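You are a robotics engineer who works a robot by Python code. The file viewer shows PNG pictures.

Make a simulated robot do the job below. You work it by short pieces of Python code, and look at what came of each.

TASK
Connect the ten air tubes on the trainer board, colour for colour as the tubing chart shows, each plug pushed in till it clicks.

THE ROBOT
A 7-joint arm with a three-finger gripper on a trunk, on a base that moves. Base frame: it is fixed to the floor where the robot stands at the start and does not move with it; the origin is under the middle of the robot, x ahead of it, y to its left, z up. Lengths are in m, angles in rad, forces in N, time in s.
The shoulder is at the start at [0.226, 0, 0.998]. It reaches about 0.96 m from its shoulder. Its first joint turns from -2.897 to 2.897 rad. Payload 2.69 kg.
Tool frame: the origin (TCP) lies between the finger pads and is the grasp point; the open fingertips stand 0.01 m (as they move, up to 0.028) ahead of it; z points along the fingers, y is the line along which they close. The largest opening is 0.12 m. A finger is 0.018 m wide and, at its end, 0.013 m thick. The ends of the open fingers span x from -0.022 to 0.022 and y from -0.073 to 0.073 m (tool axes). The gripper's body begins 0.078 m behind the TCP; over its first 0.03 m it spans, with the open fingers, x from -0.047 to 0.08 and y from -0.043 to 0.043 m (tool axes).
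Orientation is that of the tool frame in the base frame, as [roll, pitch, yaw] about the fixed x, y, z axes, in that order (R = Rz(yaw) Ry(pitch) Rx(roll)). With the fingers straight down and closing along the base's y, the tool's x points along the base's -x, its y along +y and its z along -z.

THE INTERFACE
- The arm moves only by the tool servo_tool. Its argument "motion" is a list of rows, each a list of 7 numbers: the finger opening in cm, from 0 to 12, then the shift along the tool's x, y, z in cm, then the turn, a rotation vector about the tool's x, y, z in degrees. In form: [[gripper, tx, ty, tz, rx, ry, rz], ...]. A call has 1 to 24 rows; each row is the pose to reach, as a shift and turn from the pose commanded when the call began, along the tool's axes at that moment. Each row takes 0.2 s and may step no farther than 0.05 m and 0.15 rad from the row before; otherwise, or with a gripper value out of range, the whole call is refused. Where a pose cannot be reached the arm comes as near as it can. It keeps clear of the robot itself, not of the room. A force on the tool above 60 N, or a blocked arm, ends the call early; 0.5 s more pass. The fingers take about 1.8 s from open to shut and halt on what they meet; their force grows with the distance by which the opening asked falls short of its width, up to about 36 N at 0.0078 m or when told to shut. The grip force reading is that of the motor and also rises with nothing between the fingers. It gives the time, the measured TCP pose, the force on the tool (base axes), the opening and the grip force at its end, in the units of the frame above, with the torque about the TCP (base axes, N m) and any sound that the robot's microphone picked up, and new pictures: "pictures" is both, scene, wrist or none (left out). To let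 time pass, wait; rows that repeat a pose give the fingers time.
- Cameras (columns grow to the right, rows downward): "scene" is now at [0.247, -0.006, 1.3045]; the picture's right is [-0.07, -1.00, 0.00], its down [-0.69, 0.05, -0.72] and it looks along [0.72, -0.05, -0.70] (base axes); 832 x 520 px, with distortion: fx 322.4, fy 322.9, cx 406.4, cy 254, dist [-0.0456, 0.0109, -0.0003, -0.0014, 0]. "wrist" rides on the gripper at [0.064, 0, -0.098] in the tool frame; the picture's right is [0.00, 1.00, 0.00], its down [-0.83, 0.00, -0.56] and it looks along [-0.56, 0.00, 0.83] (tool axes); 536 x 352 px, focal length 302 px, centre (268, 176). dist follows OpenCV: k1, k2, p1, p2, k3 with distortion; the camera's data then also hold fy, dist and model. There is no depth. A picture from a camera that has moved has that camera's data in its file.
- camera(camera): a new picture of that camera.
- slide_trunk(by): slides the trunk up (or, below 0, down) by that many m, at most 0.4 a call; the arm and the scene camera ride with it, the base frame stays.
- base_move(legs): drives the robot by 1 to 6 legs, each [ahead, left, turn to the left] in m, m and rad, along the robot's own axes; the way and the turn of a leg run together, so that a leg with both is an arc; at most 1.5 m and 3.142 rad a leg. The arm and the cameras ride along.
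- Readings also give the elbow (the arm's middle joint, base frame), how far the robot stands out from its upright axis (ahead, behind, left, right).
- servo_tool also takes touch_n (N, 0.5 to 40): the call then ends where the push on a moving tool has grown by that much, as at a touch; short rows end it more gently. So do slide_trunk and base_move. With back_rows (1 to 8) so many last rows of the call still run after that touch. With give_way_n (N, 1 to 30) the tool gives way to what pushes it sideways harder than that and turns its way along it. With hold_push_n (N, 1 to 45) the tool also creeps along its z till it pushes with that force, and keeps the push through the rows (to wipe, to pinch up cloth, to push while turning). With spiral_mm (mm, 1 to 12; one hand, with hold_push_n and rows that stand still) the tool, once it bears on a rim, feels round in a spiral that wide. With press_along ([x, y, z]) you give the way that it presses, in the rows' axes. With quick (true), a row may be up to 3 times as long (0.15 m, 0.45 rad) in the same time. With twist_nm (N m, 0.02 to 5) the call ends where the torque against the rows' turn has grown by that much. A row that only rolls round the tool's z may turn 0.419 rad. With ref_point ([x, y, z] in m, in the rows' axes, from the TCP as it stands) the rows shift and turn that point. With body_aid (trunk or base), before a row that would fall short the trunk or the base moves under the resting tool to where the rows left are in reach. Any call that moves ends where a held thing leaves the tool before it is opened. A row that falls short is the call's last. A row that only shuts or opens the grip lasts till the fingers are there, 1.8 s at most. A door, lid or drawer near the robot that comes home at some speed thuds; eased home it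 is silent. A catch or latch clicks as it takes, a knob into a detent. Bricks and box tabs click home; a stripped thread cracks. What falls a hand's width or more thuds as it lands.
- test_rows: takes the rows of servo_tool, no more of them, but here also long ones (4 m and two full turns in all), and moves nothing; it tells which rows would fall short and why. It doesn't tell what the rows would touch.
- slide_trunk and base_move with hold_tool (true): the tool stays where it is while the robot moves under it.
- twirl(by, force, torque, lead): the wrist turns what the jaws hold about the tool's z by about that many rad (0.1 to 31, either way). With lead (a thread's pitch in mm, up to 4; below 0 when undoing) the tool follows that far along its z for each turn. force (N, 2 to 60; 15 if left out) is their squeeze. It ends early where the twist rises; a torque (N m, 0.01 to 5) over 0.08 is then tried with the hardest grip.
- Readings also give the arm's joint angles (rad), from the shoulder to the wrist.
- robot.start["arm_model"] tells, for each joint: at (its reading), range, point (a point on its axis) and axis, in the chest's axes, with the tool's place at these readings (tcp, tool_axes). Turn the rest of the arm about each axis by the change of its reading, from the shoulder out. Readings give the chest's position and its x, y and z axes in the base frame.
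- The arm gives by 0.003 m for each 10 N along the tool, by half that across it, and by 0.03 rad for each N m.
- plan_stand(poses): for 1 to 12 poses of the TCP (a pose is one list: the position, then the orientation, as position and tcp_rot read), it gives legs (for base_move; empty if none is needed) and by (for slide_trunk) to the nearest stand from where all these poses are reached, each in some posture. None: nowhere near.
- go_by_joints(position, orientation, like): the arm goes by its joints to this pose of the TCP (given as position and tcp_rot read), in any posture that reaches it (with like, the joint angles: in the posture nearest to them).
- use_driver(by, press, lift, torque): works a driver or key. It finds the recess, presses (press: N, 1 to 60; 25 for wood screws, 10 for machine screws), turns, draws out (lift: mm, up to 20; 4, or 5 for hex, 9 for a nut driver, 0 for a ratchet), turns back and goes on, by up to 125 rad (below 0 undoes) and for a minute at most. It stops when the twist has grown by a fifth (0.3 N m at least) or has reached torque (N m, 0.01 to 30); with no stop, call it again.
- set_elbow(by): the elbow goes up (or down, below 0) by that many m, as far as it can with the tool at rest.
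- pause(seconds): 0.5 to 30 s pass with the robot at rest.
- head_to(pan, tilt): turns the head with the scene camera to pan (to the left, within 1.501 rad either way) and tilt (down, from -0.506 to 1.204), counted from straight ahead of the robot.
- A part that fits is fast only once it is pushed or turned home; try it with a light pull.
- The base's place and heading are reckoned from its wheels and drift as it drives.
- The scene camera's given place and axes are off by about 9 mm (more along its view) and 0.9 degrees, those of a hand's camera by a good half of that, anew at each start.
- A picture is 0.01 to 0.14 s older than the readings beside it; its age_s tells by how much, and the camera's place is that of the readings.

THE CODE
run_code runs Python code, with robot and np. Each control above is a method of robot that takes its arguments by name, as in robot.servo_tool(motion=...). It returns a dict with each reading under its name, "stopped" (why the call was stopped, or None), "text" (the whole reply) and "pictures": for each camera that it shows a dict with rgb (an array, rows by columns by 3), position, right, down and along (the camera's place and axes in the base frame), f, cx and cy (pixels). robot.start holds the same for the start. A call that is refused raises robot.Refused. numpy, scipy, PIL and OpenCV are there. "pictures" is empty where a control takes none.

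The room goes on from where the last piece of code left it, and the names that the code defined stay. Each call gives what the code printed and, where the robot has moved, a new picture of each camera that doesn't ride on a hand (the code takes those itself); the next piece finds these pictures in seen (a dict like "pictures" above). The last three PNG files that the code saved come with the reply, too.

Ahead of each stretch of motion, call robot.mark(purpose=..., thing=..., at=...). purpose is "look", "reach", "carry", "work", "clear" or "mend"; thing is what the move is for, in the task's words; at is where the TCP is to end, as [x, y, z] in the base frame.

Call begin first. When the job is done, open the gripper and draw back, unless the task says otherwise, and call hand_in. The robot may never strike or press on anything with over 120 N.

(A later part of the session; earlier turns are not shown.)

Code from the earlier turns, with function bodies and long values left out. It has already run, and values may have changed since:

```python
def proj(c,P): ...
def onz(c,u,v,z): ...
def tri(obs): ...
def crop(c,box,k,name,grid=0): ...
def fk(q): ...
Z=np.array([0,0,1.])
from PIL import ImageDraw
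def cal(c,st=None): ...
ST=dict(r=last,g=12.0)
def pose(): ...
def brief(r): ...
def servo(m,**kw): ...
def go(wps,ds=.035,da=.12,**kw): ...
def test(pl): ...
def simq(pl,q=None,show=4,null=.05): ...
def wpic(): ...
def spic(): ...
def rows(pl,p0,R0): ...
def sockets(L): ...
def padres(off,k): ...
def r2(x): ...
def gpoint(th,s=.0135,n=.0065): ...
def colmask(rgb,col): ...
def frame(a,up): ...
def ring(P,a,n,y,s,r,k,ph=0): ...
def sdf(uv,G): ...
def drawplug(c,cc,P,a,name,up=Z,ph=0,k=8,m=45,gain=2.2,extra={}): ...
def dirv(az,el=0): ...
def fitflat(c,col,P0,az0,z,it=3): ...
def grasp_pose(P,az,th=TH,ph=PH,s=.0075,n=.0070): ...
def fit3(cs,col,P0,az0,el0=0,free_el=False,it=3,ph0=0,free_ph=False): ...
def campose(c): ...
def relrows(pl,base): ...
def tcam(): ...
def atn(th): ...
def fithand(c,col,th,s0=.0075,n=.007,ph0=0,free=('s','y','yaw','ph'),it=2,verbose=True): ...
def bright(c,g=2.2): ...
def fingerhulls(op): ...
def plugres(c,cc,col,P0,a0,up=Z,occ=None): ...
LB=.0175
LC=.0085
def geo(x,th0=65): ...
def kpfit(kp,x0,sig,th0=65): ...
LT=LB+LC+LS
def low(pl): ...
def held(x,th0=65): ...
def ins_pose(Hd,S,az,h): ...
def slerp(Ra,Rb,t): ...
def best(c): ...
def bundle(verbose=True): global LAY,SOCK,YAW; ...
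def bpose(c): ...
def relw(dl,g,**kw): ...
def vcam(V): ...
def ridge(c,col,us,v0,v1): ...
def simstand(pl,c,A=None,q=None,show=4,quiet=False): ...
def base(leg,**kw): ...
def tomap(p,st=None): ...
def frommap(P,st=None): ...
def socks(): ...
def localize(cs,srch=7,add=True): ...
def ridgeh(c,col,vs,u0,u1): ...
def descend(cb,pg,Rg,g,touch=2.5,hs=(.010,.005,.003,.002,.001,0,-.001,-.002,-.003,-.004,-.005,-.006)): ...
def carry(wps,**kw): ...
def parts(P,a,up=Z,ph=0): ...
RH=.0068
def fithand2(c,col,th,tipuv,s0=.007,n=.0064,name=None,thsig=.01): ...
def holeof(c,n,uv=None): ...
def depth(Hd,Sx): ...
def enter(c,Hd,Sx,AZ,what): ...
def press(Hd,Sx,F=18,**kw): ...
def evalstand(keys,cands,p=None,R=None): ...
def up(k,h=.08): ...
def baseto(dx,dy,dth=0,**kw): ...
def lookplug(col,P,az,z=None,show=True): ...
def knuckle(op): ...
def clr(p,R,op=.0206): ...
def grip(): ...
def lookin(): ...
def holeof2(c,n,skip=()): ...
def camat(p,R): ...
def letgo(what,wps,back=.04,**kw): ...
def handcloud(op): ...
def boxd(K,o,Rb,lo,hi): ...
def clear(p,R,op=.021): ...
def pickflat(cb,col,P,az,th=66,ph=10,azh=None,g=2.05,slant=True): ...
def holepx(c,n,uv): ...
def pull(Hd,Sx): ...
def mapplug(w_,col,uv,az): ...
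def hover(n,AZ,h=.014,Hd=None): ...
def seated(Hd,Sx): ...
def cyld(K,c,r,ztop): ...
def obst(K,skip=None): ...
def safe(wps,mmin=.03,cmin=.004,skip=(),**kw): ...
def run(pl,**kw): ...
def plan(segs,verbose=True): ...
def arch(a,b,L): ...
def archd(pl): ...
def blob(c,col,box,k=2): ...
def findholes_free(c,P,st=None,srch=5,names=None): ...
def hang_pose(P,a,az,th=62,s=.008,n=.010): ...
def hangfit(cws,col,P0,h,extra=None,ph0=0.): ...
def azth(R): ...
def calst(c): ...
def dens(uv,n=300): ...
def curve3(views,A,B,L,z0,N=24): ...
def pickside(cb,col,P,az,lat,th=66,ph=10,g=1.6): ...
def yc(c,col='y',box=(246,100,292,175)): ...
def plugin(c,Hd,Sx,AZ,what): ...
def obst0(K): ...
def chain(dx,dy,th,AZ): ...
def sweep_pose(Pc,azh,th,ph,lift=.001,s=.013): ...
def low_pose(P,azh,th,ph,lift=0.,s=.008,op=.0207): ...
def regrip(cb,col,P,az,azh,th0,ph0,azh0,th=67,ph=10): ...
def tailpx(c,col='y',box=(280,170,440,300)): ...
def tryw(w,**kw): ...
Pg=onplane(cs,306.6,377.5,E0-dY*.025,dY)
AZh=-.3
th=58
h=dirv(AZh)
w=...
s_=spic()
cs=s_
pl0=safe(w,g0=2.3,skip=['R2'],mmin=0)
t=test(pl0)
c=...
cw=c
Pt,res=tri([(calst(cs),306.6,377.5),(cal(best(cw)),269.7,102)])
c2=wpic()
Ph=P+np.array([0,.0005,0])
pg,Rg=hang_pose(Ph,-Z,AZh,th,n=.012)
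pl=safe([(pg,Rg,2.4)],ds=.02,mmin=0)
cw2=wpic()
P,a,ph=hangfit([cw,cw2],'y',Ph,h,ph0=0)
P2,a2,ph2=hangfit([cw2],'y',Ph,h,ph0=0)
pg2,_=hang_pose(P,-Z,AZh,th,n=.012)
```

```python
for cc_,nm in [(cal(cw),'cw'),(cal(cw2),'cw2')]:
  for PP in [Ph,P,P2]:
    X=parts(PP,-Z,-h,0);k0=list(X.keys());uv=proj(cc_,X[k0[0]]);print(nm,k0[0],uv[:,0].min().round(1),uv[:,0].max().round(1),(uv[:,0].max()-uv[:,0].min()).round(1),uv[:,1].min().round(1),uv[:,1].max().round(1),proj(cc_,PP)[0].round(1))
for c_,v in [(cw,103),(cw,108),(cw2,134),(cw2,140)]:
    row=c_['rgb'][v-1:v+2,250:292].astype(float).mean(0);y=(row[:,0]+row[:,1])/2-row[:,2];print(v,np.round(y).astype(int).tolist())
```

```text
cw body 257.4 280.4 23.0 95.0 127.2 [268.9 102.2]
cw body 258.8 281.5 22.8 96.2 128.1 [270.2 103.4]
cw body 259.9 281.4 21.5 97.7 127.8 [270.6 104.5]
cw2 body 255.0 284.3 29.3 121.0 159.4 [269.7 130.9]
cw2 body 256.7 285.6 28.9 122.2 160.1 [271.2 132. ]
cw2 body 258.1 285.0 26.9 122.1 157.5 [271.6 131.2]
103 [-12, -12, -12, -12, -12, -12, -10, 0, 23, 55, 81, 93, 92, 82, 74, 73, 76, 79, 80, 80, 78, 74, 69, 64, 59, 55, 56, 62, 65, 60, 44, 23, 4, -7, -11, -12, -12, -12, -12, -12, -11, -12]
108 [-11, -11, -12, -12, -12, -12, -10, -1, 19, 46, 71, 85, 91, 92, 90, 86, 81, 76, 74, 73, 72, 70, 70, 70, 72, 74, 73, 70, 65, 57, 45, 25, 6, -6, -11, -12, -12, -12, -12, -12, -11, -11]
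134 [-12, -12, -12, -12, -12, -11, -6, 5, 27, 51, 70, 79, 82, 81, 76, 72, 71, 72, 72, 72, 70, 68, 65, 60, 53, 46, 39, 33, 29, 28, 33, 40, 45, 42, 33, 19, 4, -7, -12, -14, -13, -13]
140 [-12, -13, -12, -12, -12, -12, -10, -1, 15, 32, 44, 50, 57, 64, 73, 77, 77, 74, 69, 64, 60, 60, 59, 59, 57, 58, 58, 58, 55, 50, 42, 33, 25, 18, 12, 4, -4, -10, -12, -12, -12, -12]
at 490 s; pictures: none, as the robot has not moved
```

```python
Ph=P*.45+P2*.55
pg,Rg=hang_pose(Ph,-Z,AZh,th,n=.012);print(Ph,pg)
pl=safe([(pg,Rg,2.3)],ds=.012,mmin=0)
run(pl)
cw3=wpic();crop(bright(cw3,1.5),(218,80,318,200),8,'a.png',10)
P3,a3,ph3=hangfit([cw,cw2,cw3],'y',Ph,h,ph0=0)
P4,a4,ph4=hangfit([cw3],'y',Ph,h,ph0=0)
for PP in (P3,P4):
    pg2,_=hang_pose(PP,-Z,AZh,th,n=.012);print('shift (tool)',((pg2-pose()[0])@Rg).round(4),(pg2-pose()[0]).round(4))
```

```text
[0.5174 0.1463 0.5961] [0.495  0.1532 0.6003]
rows 3 margin 0.09 err 0.0 elb [ 0.4  -0.04  0.96] [ 0.4  -0.04  0.97] q [ 0.21  1.56 -2.4   2.13 -2.77  1.7   2.53] 
   hand {} arm {}
t 491.1 p [0.4944, 0.1537, 0.6014] F [-0.4, 0.4, -0.1] M [0.02, -0.02, -0.01] open 0.0233 0.0 q [0.19, 1.59, -2.42, 2.14, -2.74, 1.7, 2.56] elbow [0.4007, -0.0342, 0.9674] stop None
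   >> joints allow a turn about the tool's z of: [0.524, -5.76]
hang [ 0.5154  0.1471  0.5987 -0.0052  0.0052 -0.0339] rms 0.125
hang [ 0.5184  0.1463  0.5936 -0.1044  0.0058  0.0182] rms 0.079
shift (tool) [ 0.0005  0.0001 -0.002 ] [-0.0014  0.0004  0.0015]
shift (tool) [-0.0021  0.      0.0033] [ 0.0016 -0.0005 -0.0036]
at 491 s; pictures: scene, a.png
```

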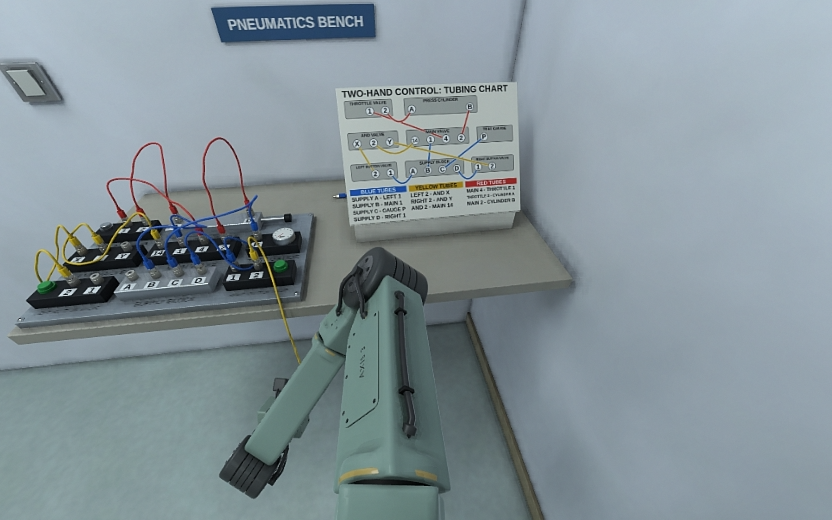

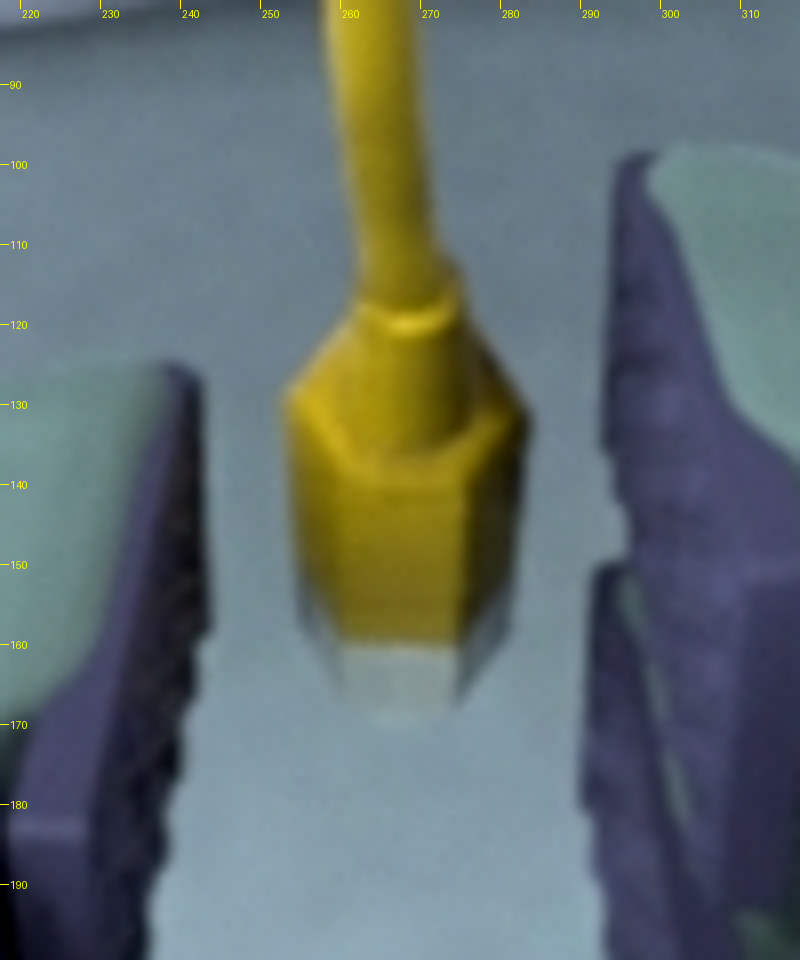

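```python
c=grip()
```

```text
t 492.1 p [0.4944, 0.1537, 0.6014] F [-0.4, 0.2, 0.5] M [-0.03, -0.02, -0.01] open 0.0144 35.9 q [0.19, 1.59, -2.42, 2.14, -2.74, 1.7, 2.56] elbow [0.4007, -0.0342, 0.9674] stop None
   >> mean force: [-0.22, 0.0, -0.07]
   >> joints allow a turn about the tool's z of: [0.524, -5.76]
Traceback (most recent call last):
  File "code202", line 1, in <module>
    c=grip()
  File "code55", line 4, in grip
    if not .0113<r['opening']<.0142: raise RuntimeError('grip width')
                                     ^^^^^^^^^^^^^^^^^^^^^^^^^^^^^^^^
RuntimeError: grip width
at 492 s; pictures: scene, c.png
```

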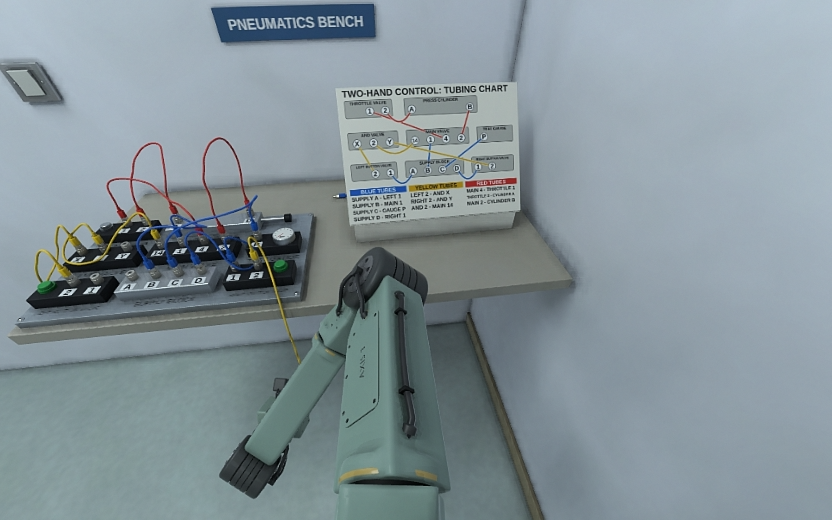

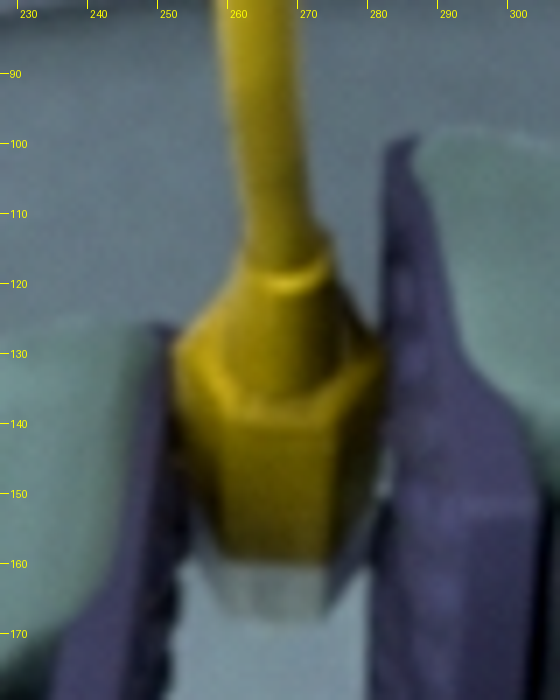

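```python
c=wpic();crop(bright(c,1.6),(238,100,298,190),10,'b.png',10)
Hd=fithand2(c,'y',58,(266.3,169.5),n=.012,name='c.png')
print(Hd)
print({k:v.round(3) for k,v in socks().items()})
```

```text
{'s': 7.74, 'y': 0.02, 'yaw': -0.82, 'ph': -4.07, 'n': 12.0, 'th': 58.55} tipres [-0.  -0.1]
{'tip': array([-0.0225, -0.0005,  0.0412]), 'a': array([-0.8529, -0.0143,  0.5218]), 'n': array([-0.5219,  0.    , -0.853 ]), 'y': array([-0.0122,  0.9999,  0.0074]), 'x': {'s': np.float64(0.007736697055029386), 'y': np.float64(2.338257844195118e-05), 'yaw': np.float64(-0.014256629959016073), 'ph': np.float64(-0.0710226836558413), 'n': 0.012, 'th': np.float64(1.021731490209826)}}
{'L2': array([0.666, 0.549, 0.878]), 'L1': array([0.661, 0.504, 0.878]), 'A': array([0.654, 0.437, 0.878]), 'B': array([0.65 , 0.393, 0.878]), 'C': array([0.645, 0.348, 0.878]), 'D': array([0.64 , 0.303, 0.878]), 'R1': array([0.633, 0.236, 0.878]), 'R2': array([0.628, 0.191, 0.878]), 'X': array([0.773, 0.583, 0.878]), 'A2': array([0.768, 0.535, 0.878]), 'Y': array([0.763, 0.489, 0.878]), 'M14': array([0.755, 0.414, 0.878]), 'M1': array([0.75 , 0.367, 0.878]), 'M4': array([0.746, 0.32 , 0.878]), 'M2': array([0.741, 0.274, 0.878]), 'P': array([0.733, 0.202, 0.878]), 'T1': array([0.871, 0.528, 0.878]), 'T2': array([0.866, 0.483, 0.878]), 'CA': array([0.858, 0.406, 0.878]), 'CB': array([0.84 , 0.231, 0.878])}
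at 492 s; pictures: b.png, c.png
```

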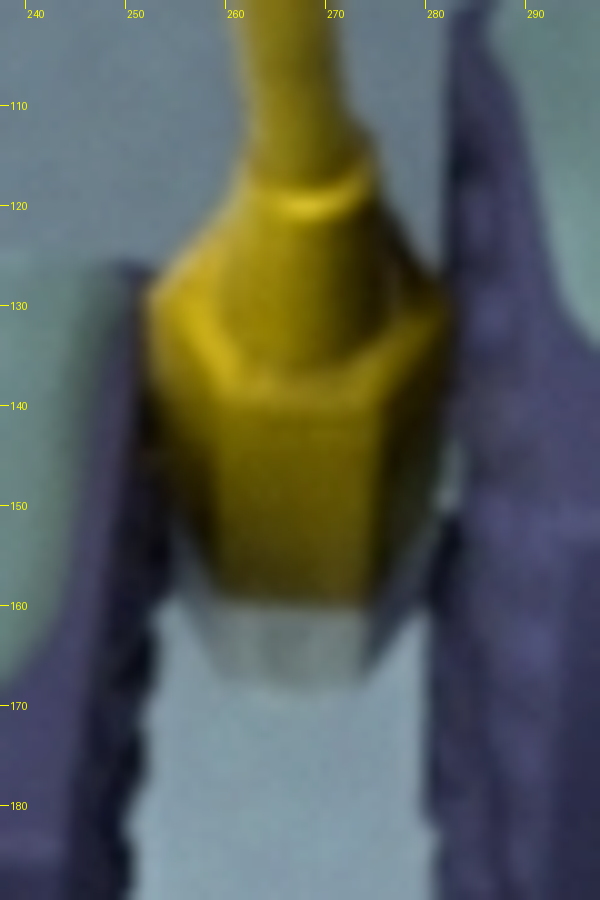

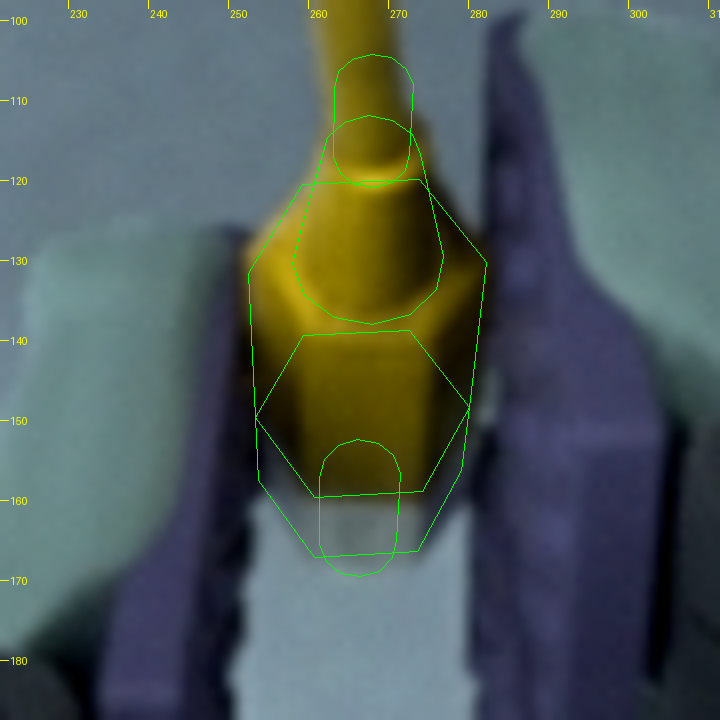

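```python
p,R=pose()
for AZ in (.0,.15,.3):
    p1,R1=hover('Y',AZ,h=.016,Hd=Hd);p1=p1-R1[:,1]*.0015
    w=[((.47,.17,.70),slerp(R,R1,.1),0),((.48,.21,.92),slerp(R,R1,.35),0),((.56,.28,1.12),slerp(R,R1,.65),0),((.64,.41,1.11),slerp(R,R1,.9),0),(p1+np.array([-.025,-.005,.07]),R1,0),(p1,R1,0)]
    print(AZ,p1)
    pl,E=tryw(w)
    ST['skip']=['Y'];print(clear(p1,R1,.014),clear(p1-Z*.028,R1,.023))
s_=spic();crop(s_,(10,120,330,340),4.5,'a.png',20)
```

```text
0.0 [0.7398 0.4887 0.9342]
E 0.0 margins [2.4  0.07 0.18 0.11 0.13 0.2  0.46]
{'chart': 0.4608, 'foot': 0.4751, 'wall': 0.3418, 'side': 0.9045, 'plate': 0.07, 'gauge': 0.2914, 'button': 0.0805, 'blocks': 0.039, 'sock': 0.0398, 'plugs': 0.0202, 'table': 0.082} {'chart': 0.4579, 'foot': 0.4717, 'wall': 0.3413, 'side': 0.9045, 'plate': 0.042, 'gauge': 0.287, 'button': 0.0624, 'blocks': 0.011, 'sock': 0.0174, 'plugs': 0.0119, 'table': 0.054}
0.15 [0.7401 0.4852 0.9342]
E 0.0 margins [2.36 0.1  0.18 0.09 0.13 0.21 0.46]
{'chart': 0.4434, 'foot': 0.4578, 'wall': 0.3392, 'side': 0.8731, 'plate': 0.07, 'gauge': 0.274, 'button': 0.0937, 'blocks': 0.039, 'sock': 0.0408, 'plugs': 0.0206, 'table': 0.082} {'chart': 0.4405, 'foot': 0.4543, 'wall': 0.338, 'side': 0.8731, 'plate': 0.042, 'gauge': 0.2693, 'button': 0.0786, 'blocks': 0.011, 'sock': 0.0196, 'plugs': 0.015, 'table': 0.054}
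0.3 [0.7408 0.4818 0.9342]
E 0.0 margins [2.31 0.13 0.18 0.07 0.12 0.23 0.46]
{'chart': 0.4259, 'foot': 0.4407, 'wall': 0.3369, 'side': 0.8435, 'plate': 0.07, 'gauge': 0.2574, 'button': 0.1083, 'blocks': 0.039, 'sock': 0.0421, 'plugs': 0.021, 'table': 0.082} {'chart': 0.4217, 'foot': 0.436, 'wall': 0.3352, 'side': 0.8435, 'plate': 0.042, 'gauge': 0.2524, 'button': 0.0934, 'blocks': 0.011, 'sock': 0.0225, 'plugs': 0.0087, 'table': 0.054}
at 492 s; pictures: a.png
```

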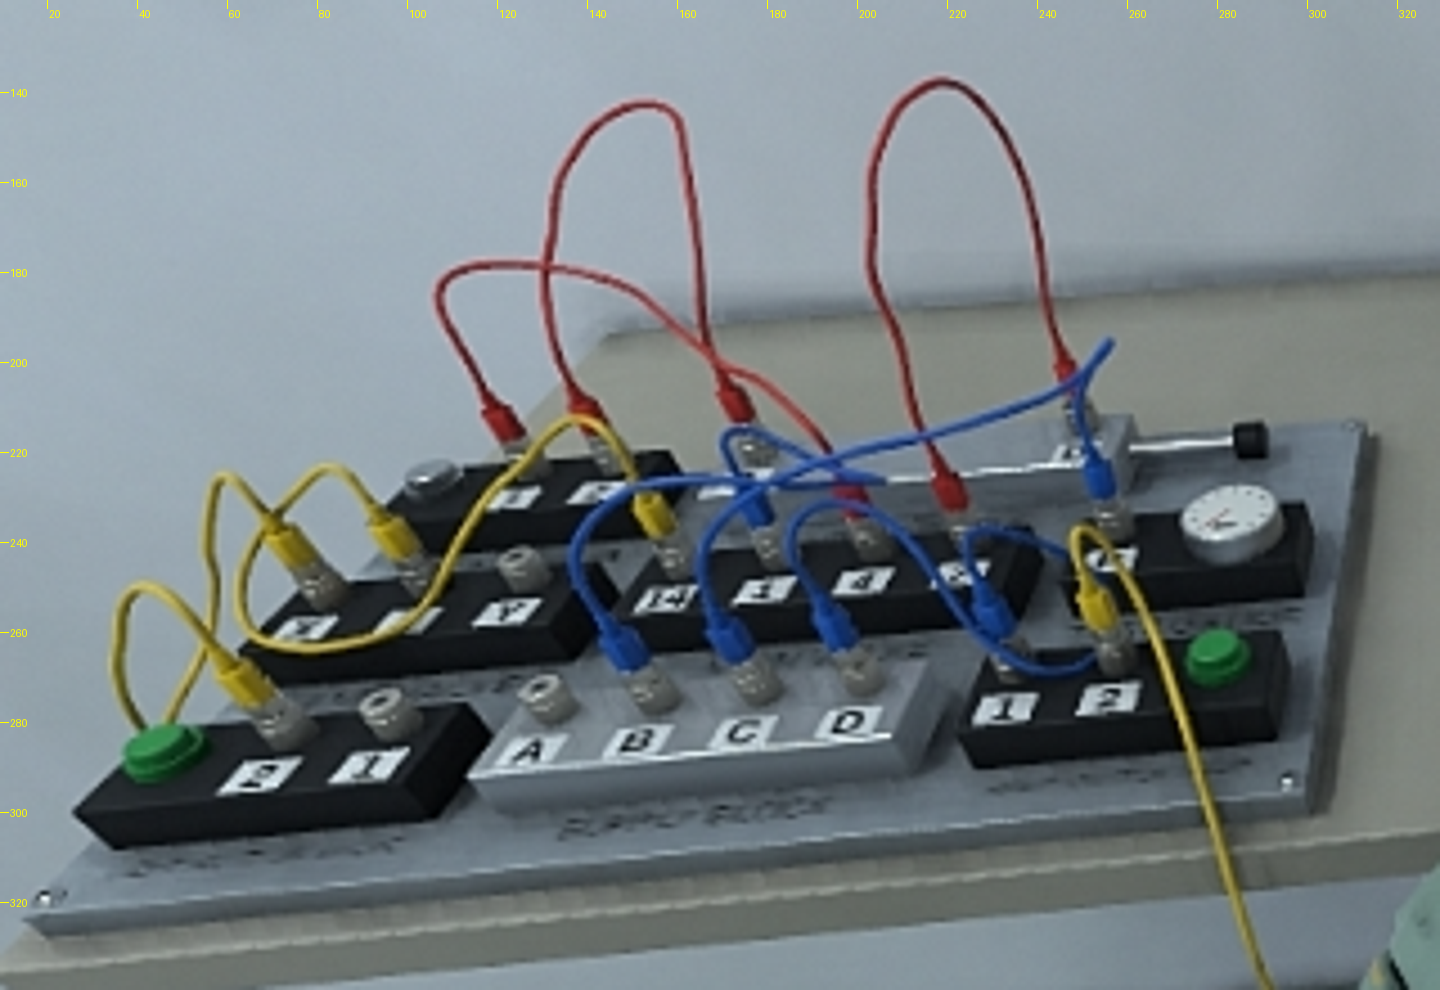

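```python
AZ=.13
p1,R1=hover('Y',AZ,h=.018,Hd=Hd);p1=p1-R1[:,1]*.0015
w=[((.47,.17,.70),slerp(R,R1,.1),0),((.48,.21,.92),slerp(R,R1,.35),0),((.56,.28,1.11),slerp(R,R1,.65),0),((.64,.41,1.10),slerp(R,R1,.9),0),(p1+np.array([-.02,-.005,.07]),R1,0),(p1,R1,0)]
pl=safe(w,skip=['Y'],mmin=.02);t=test(pl)
if 'every row is in reach' in t['text']:
    robot.mark(purpose='carry',thing='yellow plug to AND Y',at=p1.tolist())
    run(pl);c=lookin()
```

```text
rows 29 margin 0.09 err 0.0 elb [ 0.33 -0.11  0.98] [0.4  0.13 1.17] q [-0.25  1.74 -1.65  1.07 -2.36  1.2   1.29] 
   hand {'plugs': 0.0214, 'table': 0.0391} arm {}
every row is in reach
t 495.7 p [0.5288, 0.2513, 1.0814] F [-1.1, 0.8, 0.1] M [-0.01, 0.0, 0.02] open 0.0144 36.0 q [0.44, 2.01, -1.18, 2.1, -2.02, 1.77, 1.59] elbow [0.3421, -0.0931, 1.1532] stop None
   >> joints allow a turn about the tool's z of: [1.571, -4.538]
t 498.9 p [0.7387, 0.4849, 0.9371] F [0.4, -0.3, 0.4] M [0.03, -0.02, -0.02] open 0.0144 35.6 q [-0.24, 1.69, -1.57, 1.09, -2.43, 1.23, 1.27] elbow [0.3938, 0.1283, 1.0328] stop None
   >> joints allow a turn about the tool's z of: [1.92, -4.538]
at 499 s; pictures: scene, a.png, b.png
```

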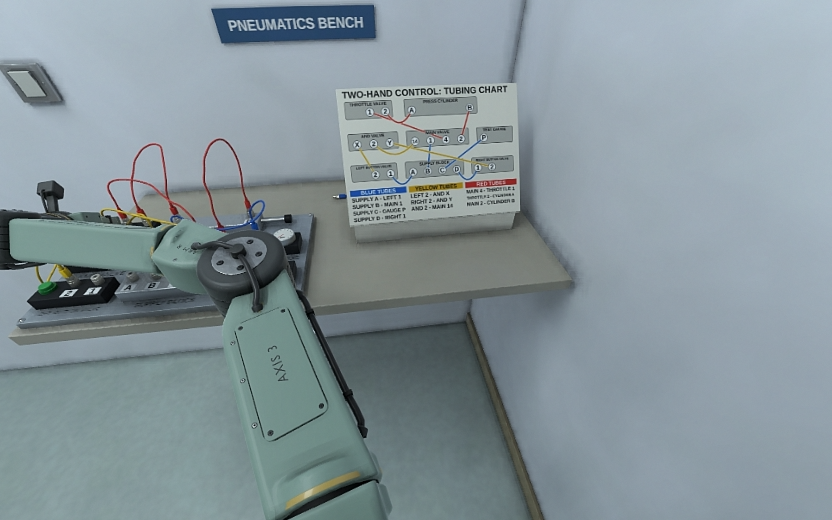

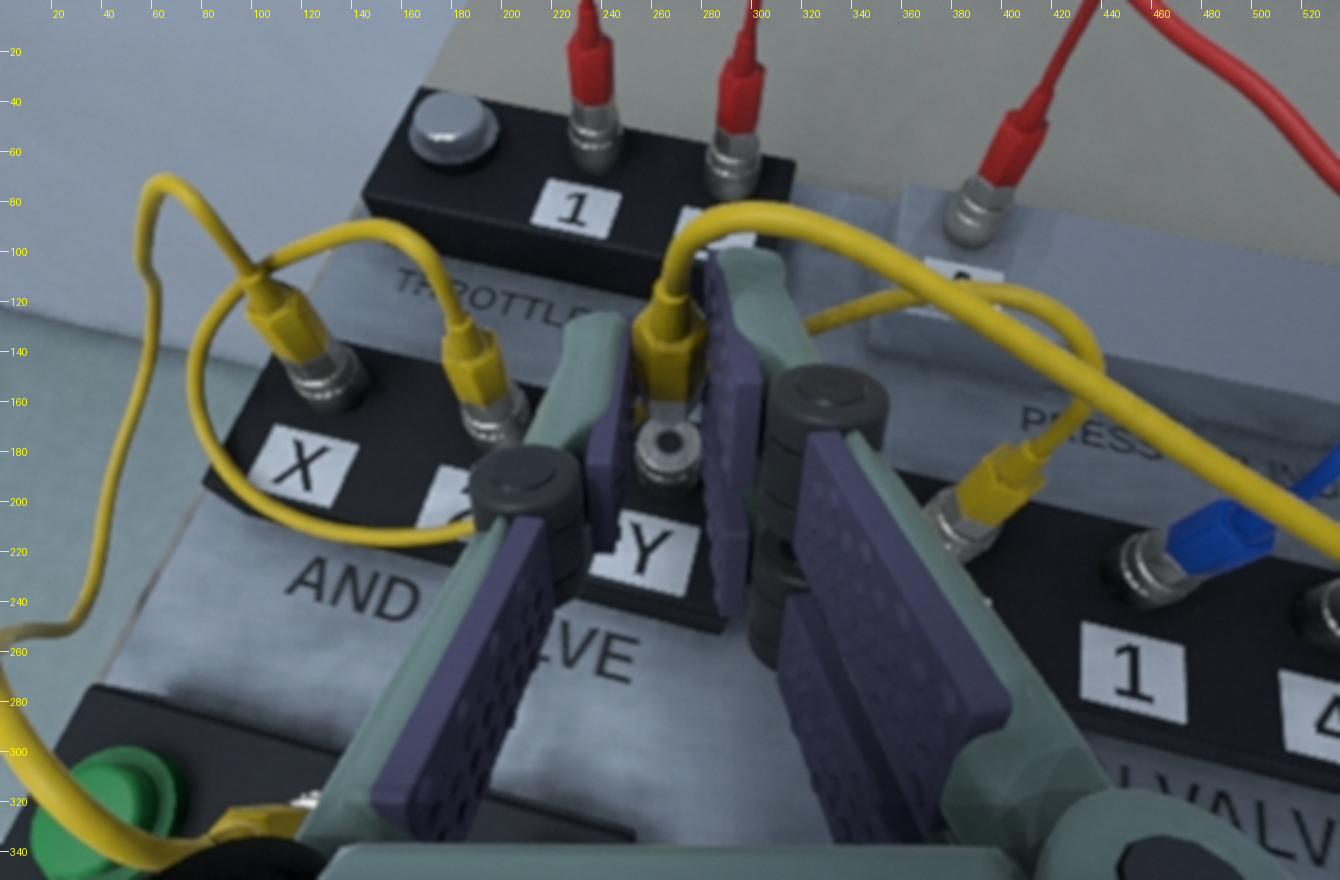

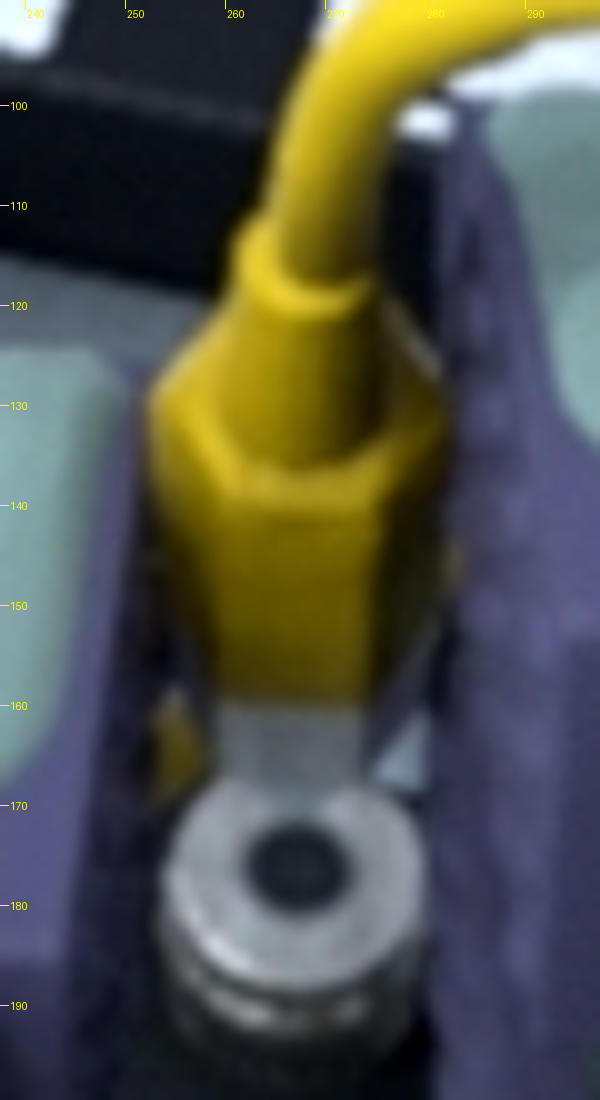

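```python
Hd=fithand2(c,'y',58,(266.5,170.3),n=.012)
Sx=holeof(c,'Y')
ok=plugin(c,Hd,Sx,AZ,'yellow plug in AND Y')
if ok: print(seated(Hd,Sx))
```

```text
{'s': 7.39, 'y': -0.17, 'yaw': -0.31, 'ph': -4.47, 'n': 12.0, 'th': 59.54} tipres [-0.  -0.2]
hole [267.3 176.4] map [265.9 177.8] d [ 0.0011 -0.0008  0.    ]
t 500.0 p [0.7418, 0.484, 0.9247] F [-0.2, -0.5, 0.1] M [0.03, -0.01, 0.01] open 0.0144 36.2 q [-0.24, 1.67, -1.58, 1.1, -2.45, 1.22, 1.29] elbow [0.3945, 0.1286, 1.0309] stop None
   >> joints allow a turn about the tool's z of: [1.92, -4.538]
t 502.8 p [0.7408, 0.4842, 0.9114] F [0.5, 0.9, 3.2] M [0.01, -0.04, -0.02] open 0.0144 36.1 q [-0.23, 1.65, -1.59, 1.11, -2.48, 1.21, 1.32] elbow [0.3963, 0.1287, 1.0213] stop stopped in row 11: the force on the tool changed by as much as was asked; the commanded pose now lies on the row's line, as far along as the tool got
   >> joints allow a turn about the tool's z of: [1.92, -4.538]
   >> stopped in row 11: the force on the tool changed by as much as was asked; the commanded pose now lies on the row's line, as far along as the tool got
tip [ 0.     -0.0005 -0.0059]
t 504.0 p [0.7409, 0.483, 0.9113] F [0.6, 0.1, 16.9] M [0.05, -0.33, -0.05] open 0.0144 36.2 q [-0.23, 1.65, -1.6, 1.12, -2.51, 1.2, 1.34] elbow [0.3953, 0.1233, 1.0183] stop None
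   >> mean force: [0.22, -0.82, 12.88]
   >> joints allow a turn about the tool's z of: [1.92, -4.538]
tip [ 0.0008 -0.0015 -0.0056]
NO SNAP
at 504 s; pictures: scene, a.png, b.png
```

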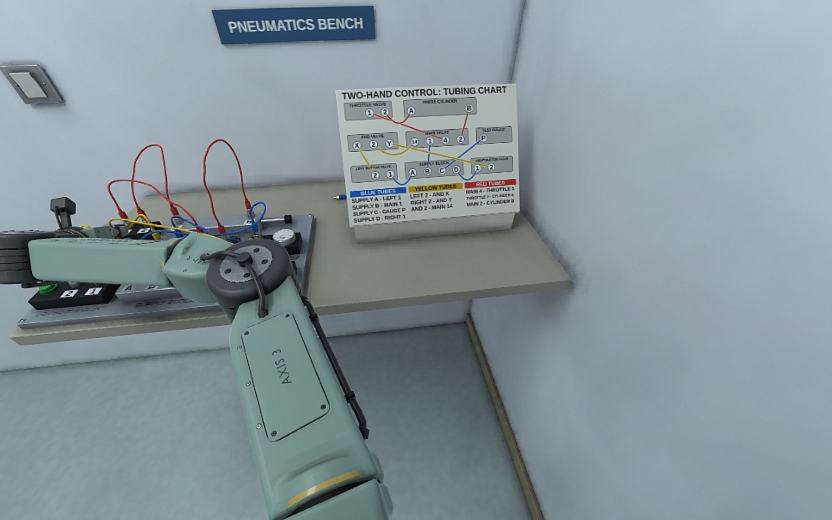

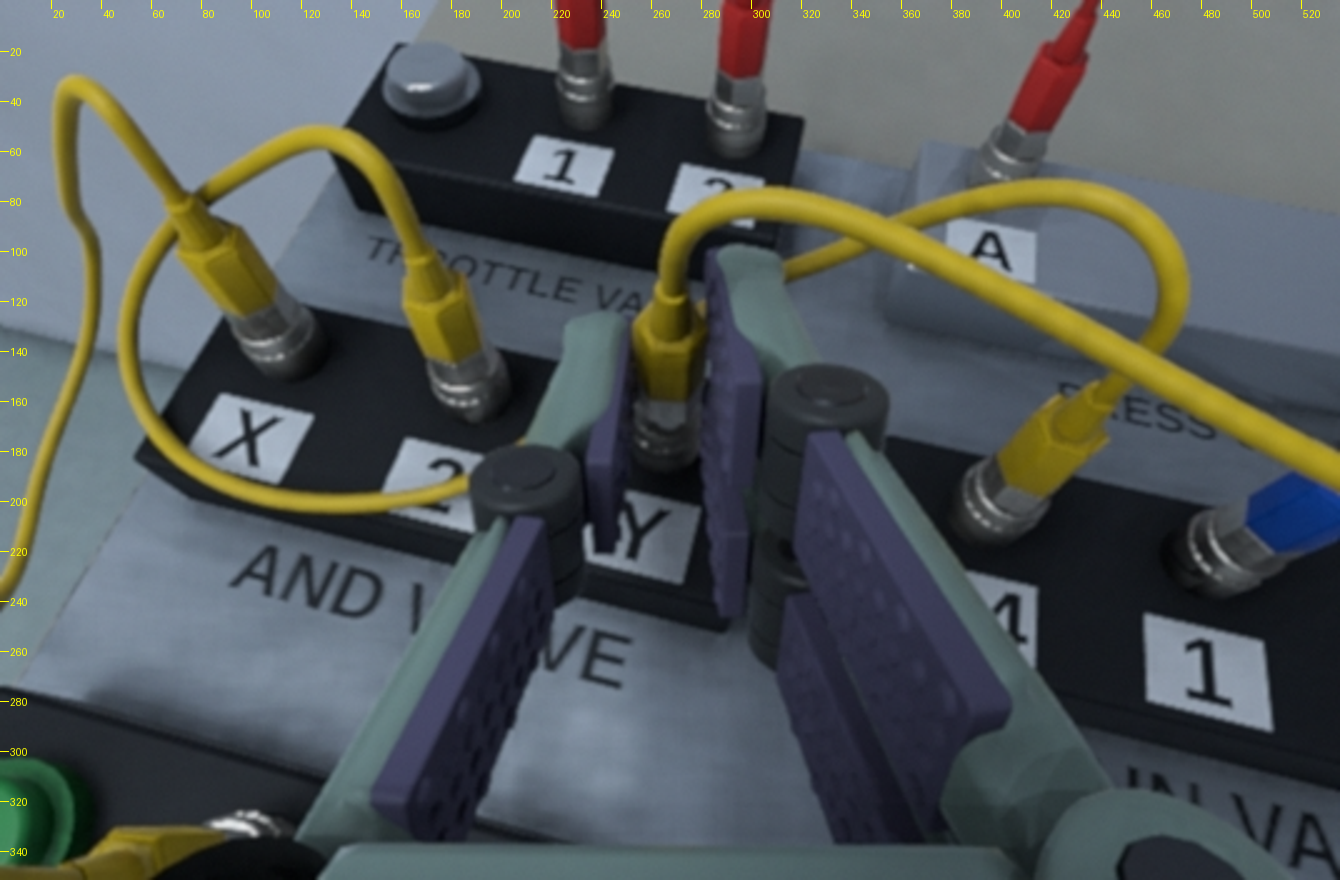

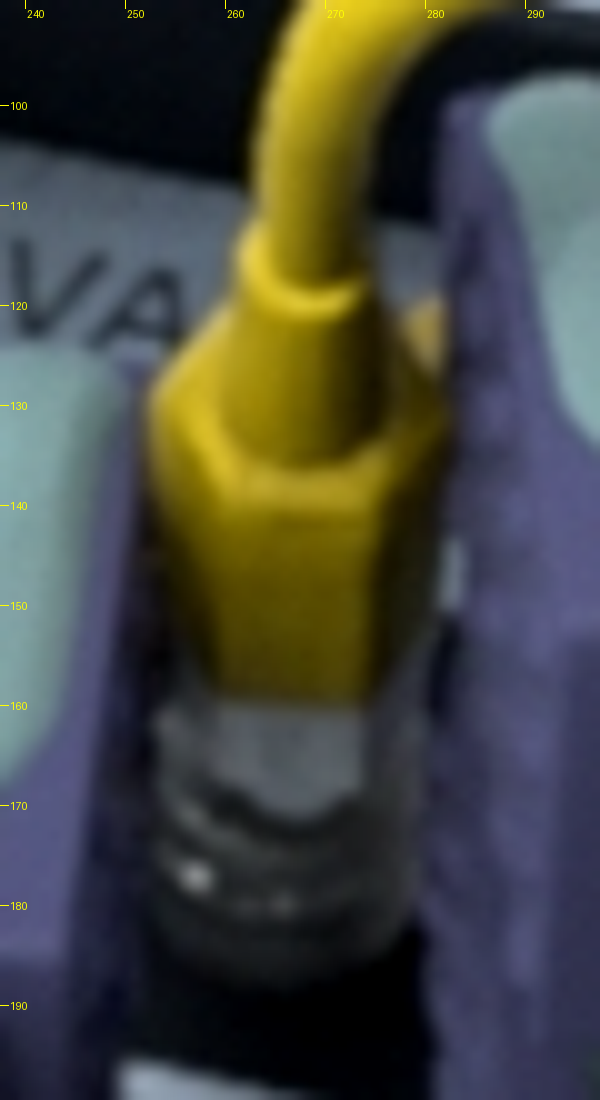

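```python
c=wpic();cc=cal(best(c));p,R=pose()
tip=p+R@Hd['tip'];print('tip px',proj(cc,tip),'hole px',proj(cc,Sx),ST['r']['ft_force'],ST['r']['ft_torque'] if 'ft_torque' in ST['r'] else '')
ang=np.linspace(0,6.28,40)
im=crop(bright(c,2.6),(243,140,291,196),16,'a.png',5);d=ImageDraw.Draw(im)
im.save('b.png')
for rad,dz in((.0034,0),(.008,0),(.008,-.0155)):
    uv=proj(cc,Sx+np.c_[np.cos(ang)*rad,np.sin(ang)*rad,0*ang+dz]);d.line([tuple(w) for w in (uv-[243,140]+.5)*16],fill=(0,255,0))
im.save('a.png')
print(LB,LC,LT,RH)
```

```text
tip px [[267.6117 166.63  ]] hole px [[264.7925 162.5626]] [0.6, 0.1, 16.9] 
0.0175 0.0085 0.037000000000000005 0.0068
at 504 s; pictures: b.png, a.png
```

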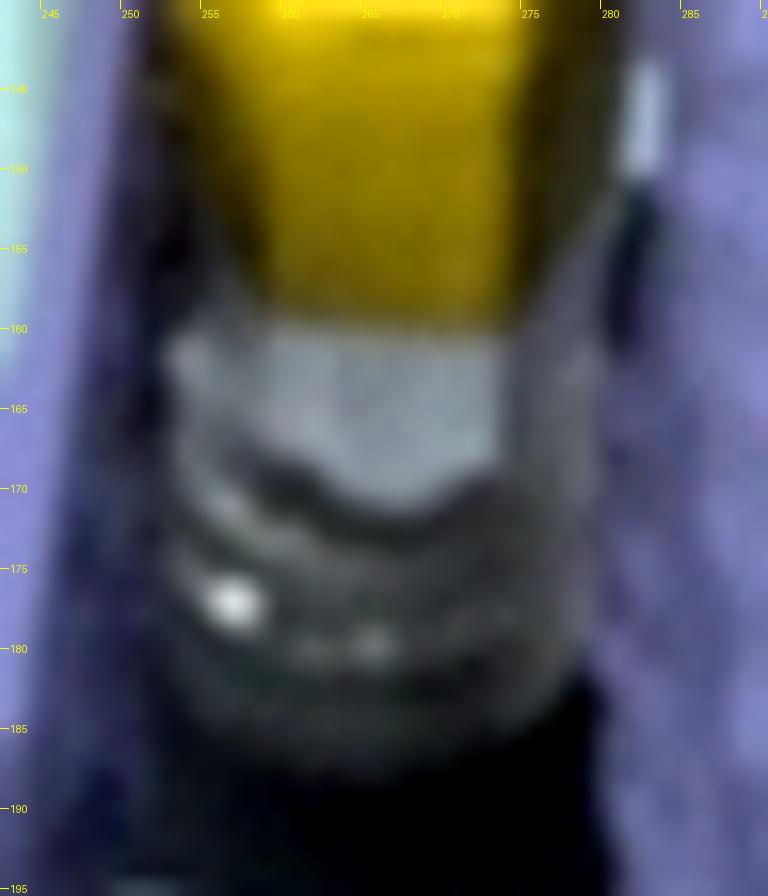

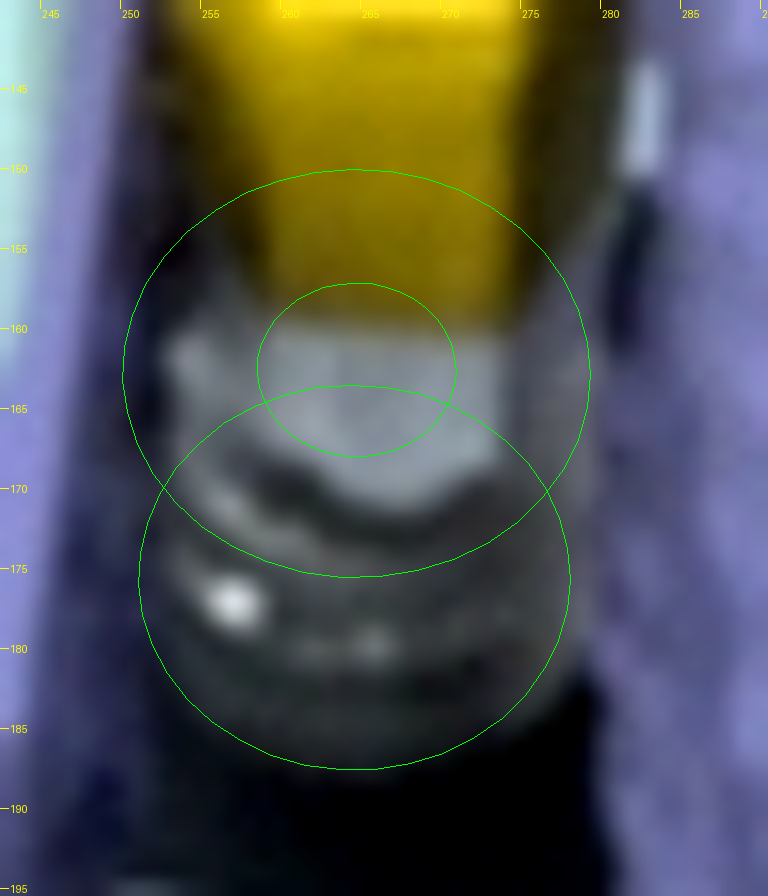

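```python
for n_ in (.012,.014,.015,.016,.017):
    H=fithand2(c,'y',58,(266.8,171.2),n=n_);print(n_,depth(H,Sx).round(4))
print(onz(cc,266.8,166.6,Sx[2])-Sx)
```

```text
{'s': 7.79, 'y': -0.05, 'yaw': -0.25, 'ph': -17.54, 'n': 12.0, 'th': 60.02} tipres [-0.  -0.3]
0.012 [ 0.0005 -0.0017 -0.006 ]
{'s': 4.37, 'y': -0.02, 'yaw': -0.3, 'ph': -20.45, 'n': 14.0, 'th': 59.5} tipres [-0.1 -0.3]
0.014 [-0.0013 -0.0019 -0.0027]
{'s': 2.7, 'y': 0.01, 'yaw': -0.35, 'ph': -22.87, 'n': 15.0, 'th': 59.2} tipres [-0.  -0.2]
0.015 [-0.0022 -0.002  -0.0011]
{'s': 0.98, 'y': 0.03, 'yaw': -0.39, 'ph': -24.61, 'n': 16.0, 'th': 58.94} tipres [-0.  -0.2]
0.016 [-0.0031 -0.0022  0.0006]
{'s': -0.65, 'y': 0.04, 'yaw': -0.41, 'ph': -24.44, 'n': 17.0, 'th': 58.62} tipres [-0.1 -0.2]
0.017 [-0.004  -0.0022  0.0022]
[-0.0023 -0.0014  0.    ]
at 504 s; pictures: none, as the robot has not moved
```

```python
Hd=fithand2(c,'y',58,(266.8,171.0),n=.0155)
J=fk(np.array(ST['r']['joint angles']))[2];cmp_=(.1+1.0*np.linalg.norm(J[5]-J[1]))/1000;print(cmp_)
u=cmp_*17
robot.mark(purpose='mend',thing='yellow plug in AND Y',at=(pose()[0]+[.0026,.0005,.005]).tolist())
relw([Z*u*.5,Z*u,Z*(u+.003)+[.001,0,0],Z*(u+.005)+[.0026,.0005,0]],0)
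c=lookin();print(depth(Hd,Sx))
cc=cal(best(c))
im=crop(bright(c,2.2),(243,140,291,196),16,'c.png',5);d=ImageDraw.Draw(im)
for rad,dz in((.0034,0),(.0078,0),(.0078,-.0155)):
    uv=proj(cc,Sx+np.c_[np.cos(ang)*rad,np.sin(ang)*rad,0*ang+dz]);d.line([tuple(w) for w in (uv-[243,140]+.5)*16],fill=(0,255,0))
im.save('c.png')
```

```text
{'s': 1.79, 'y': 0.03, 'yaw': -0.38, 'ph': -24.17, 'n': 15.5, 'th': 58.94} tipres [-0.  -0.2]
0.0007472581881237069
t 505.1 p [0.7428, 0.4845, 0.9179] F [-0.2, 0.1, 1.3] M [0.02, 0.03, -0.05] open 0.0144 35.9 q [-0.24, 1.66, -1.58, 1.09, -2.47, 1.21, 1.3] elbow [0.3964, 0.1264, 1.0235] stop None
   >> joints allow a turn about the tool's z of: [1.92, -4.538]
[-0.0014 -0.0008  0.0059]
at 505 s; pictures: scene, a.png, b.png, c.png
```

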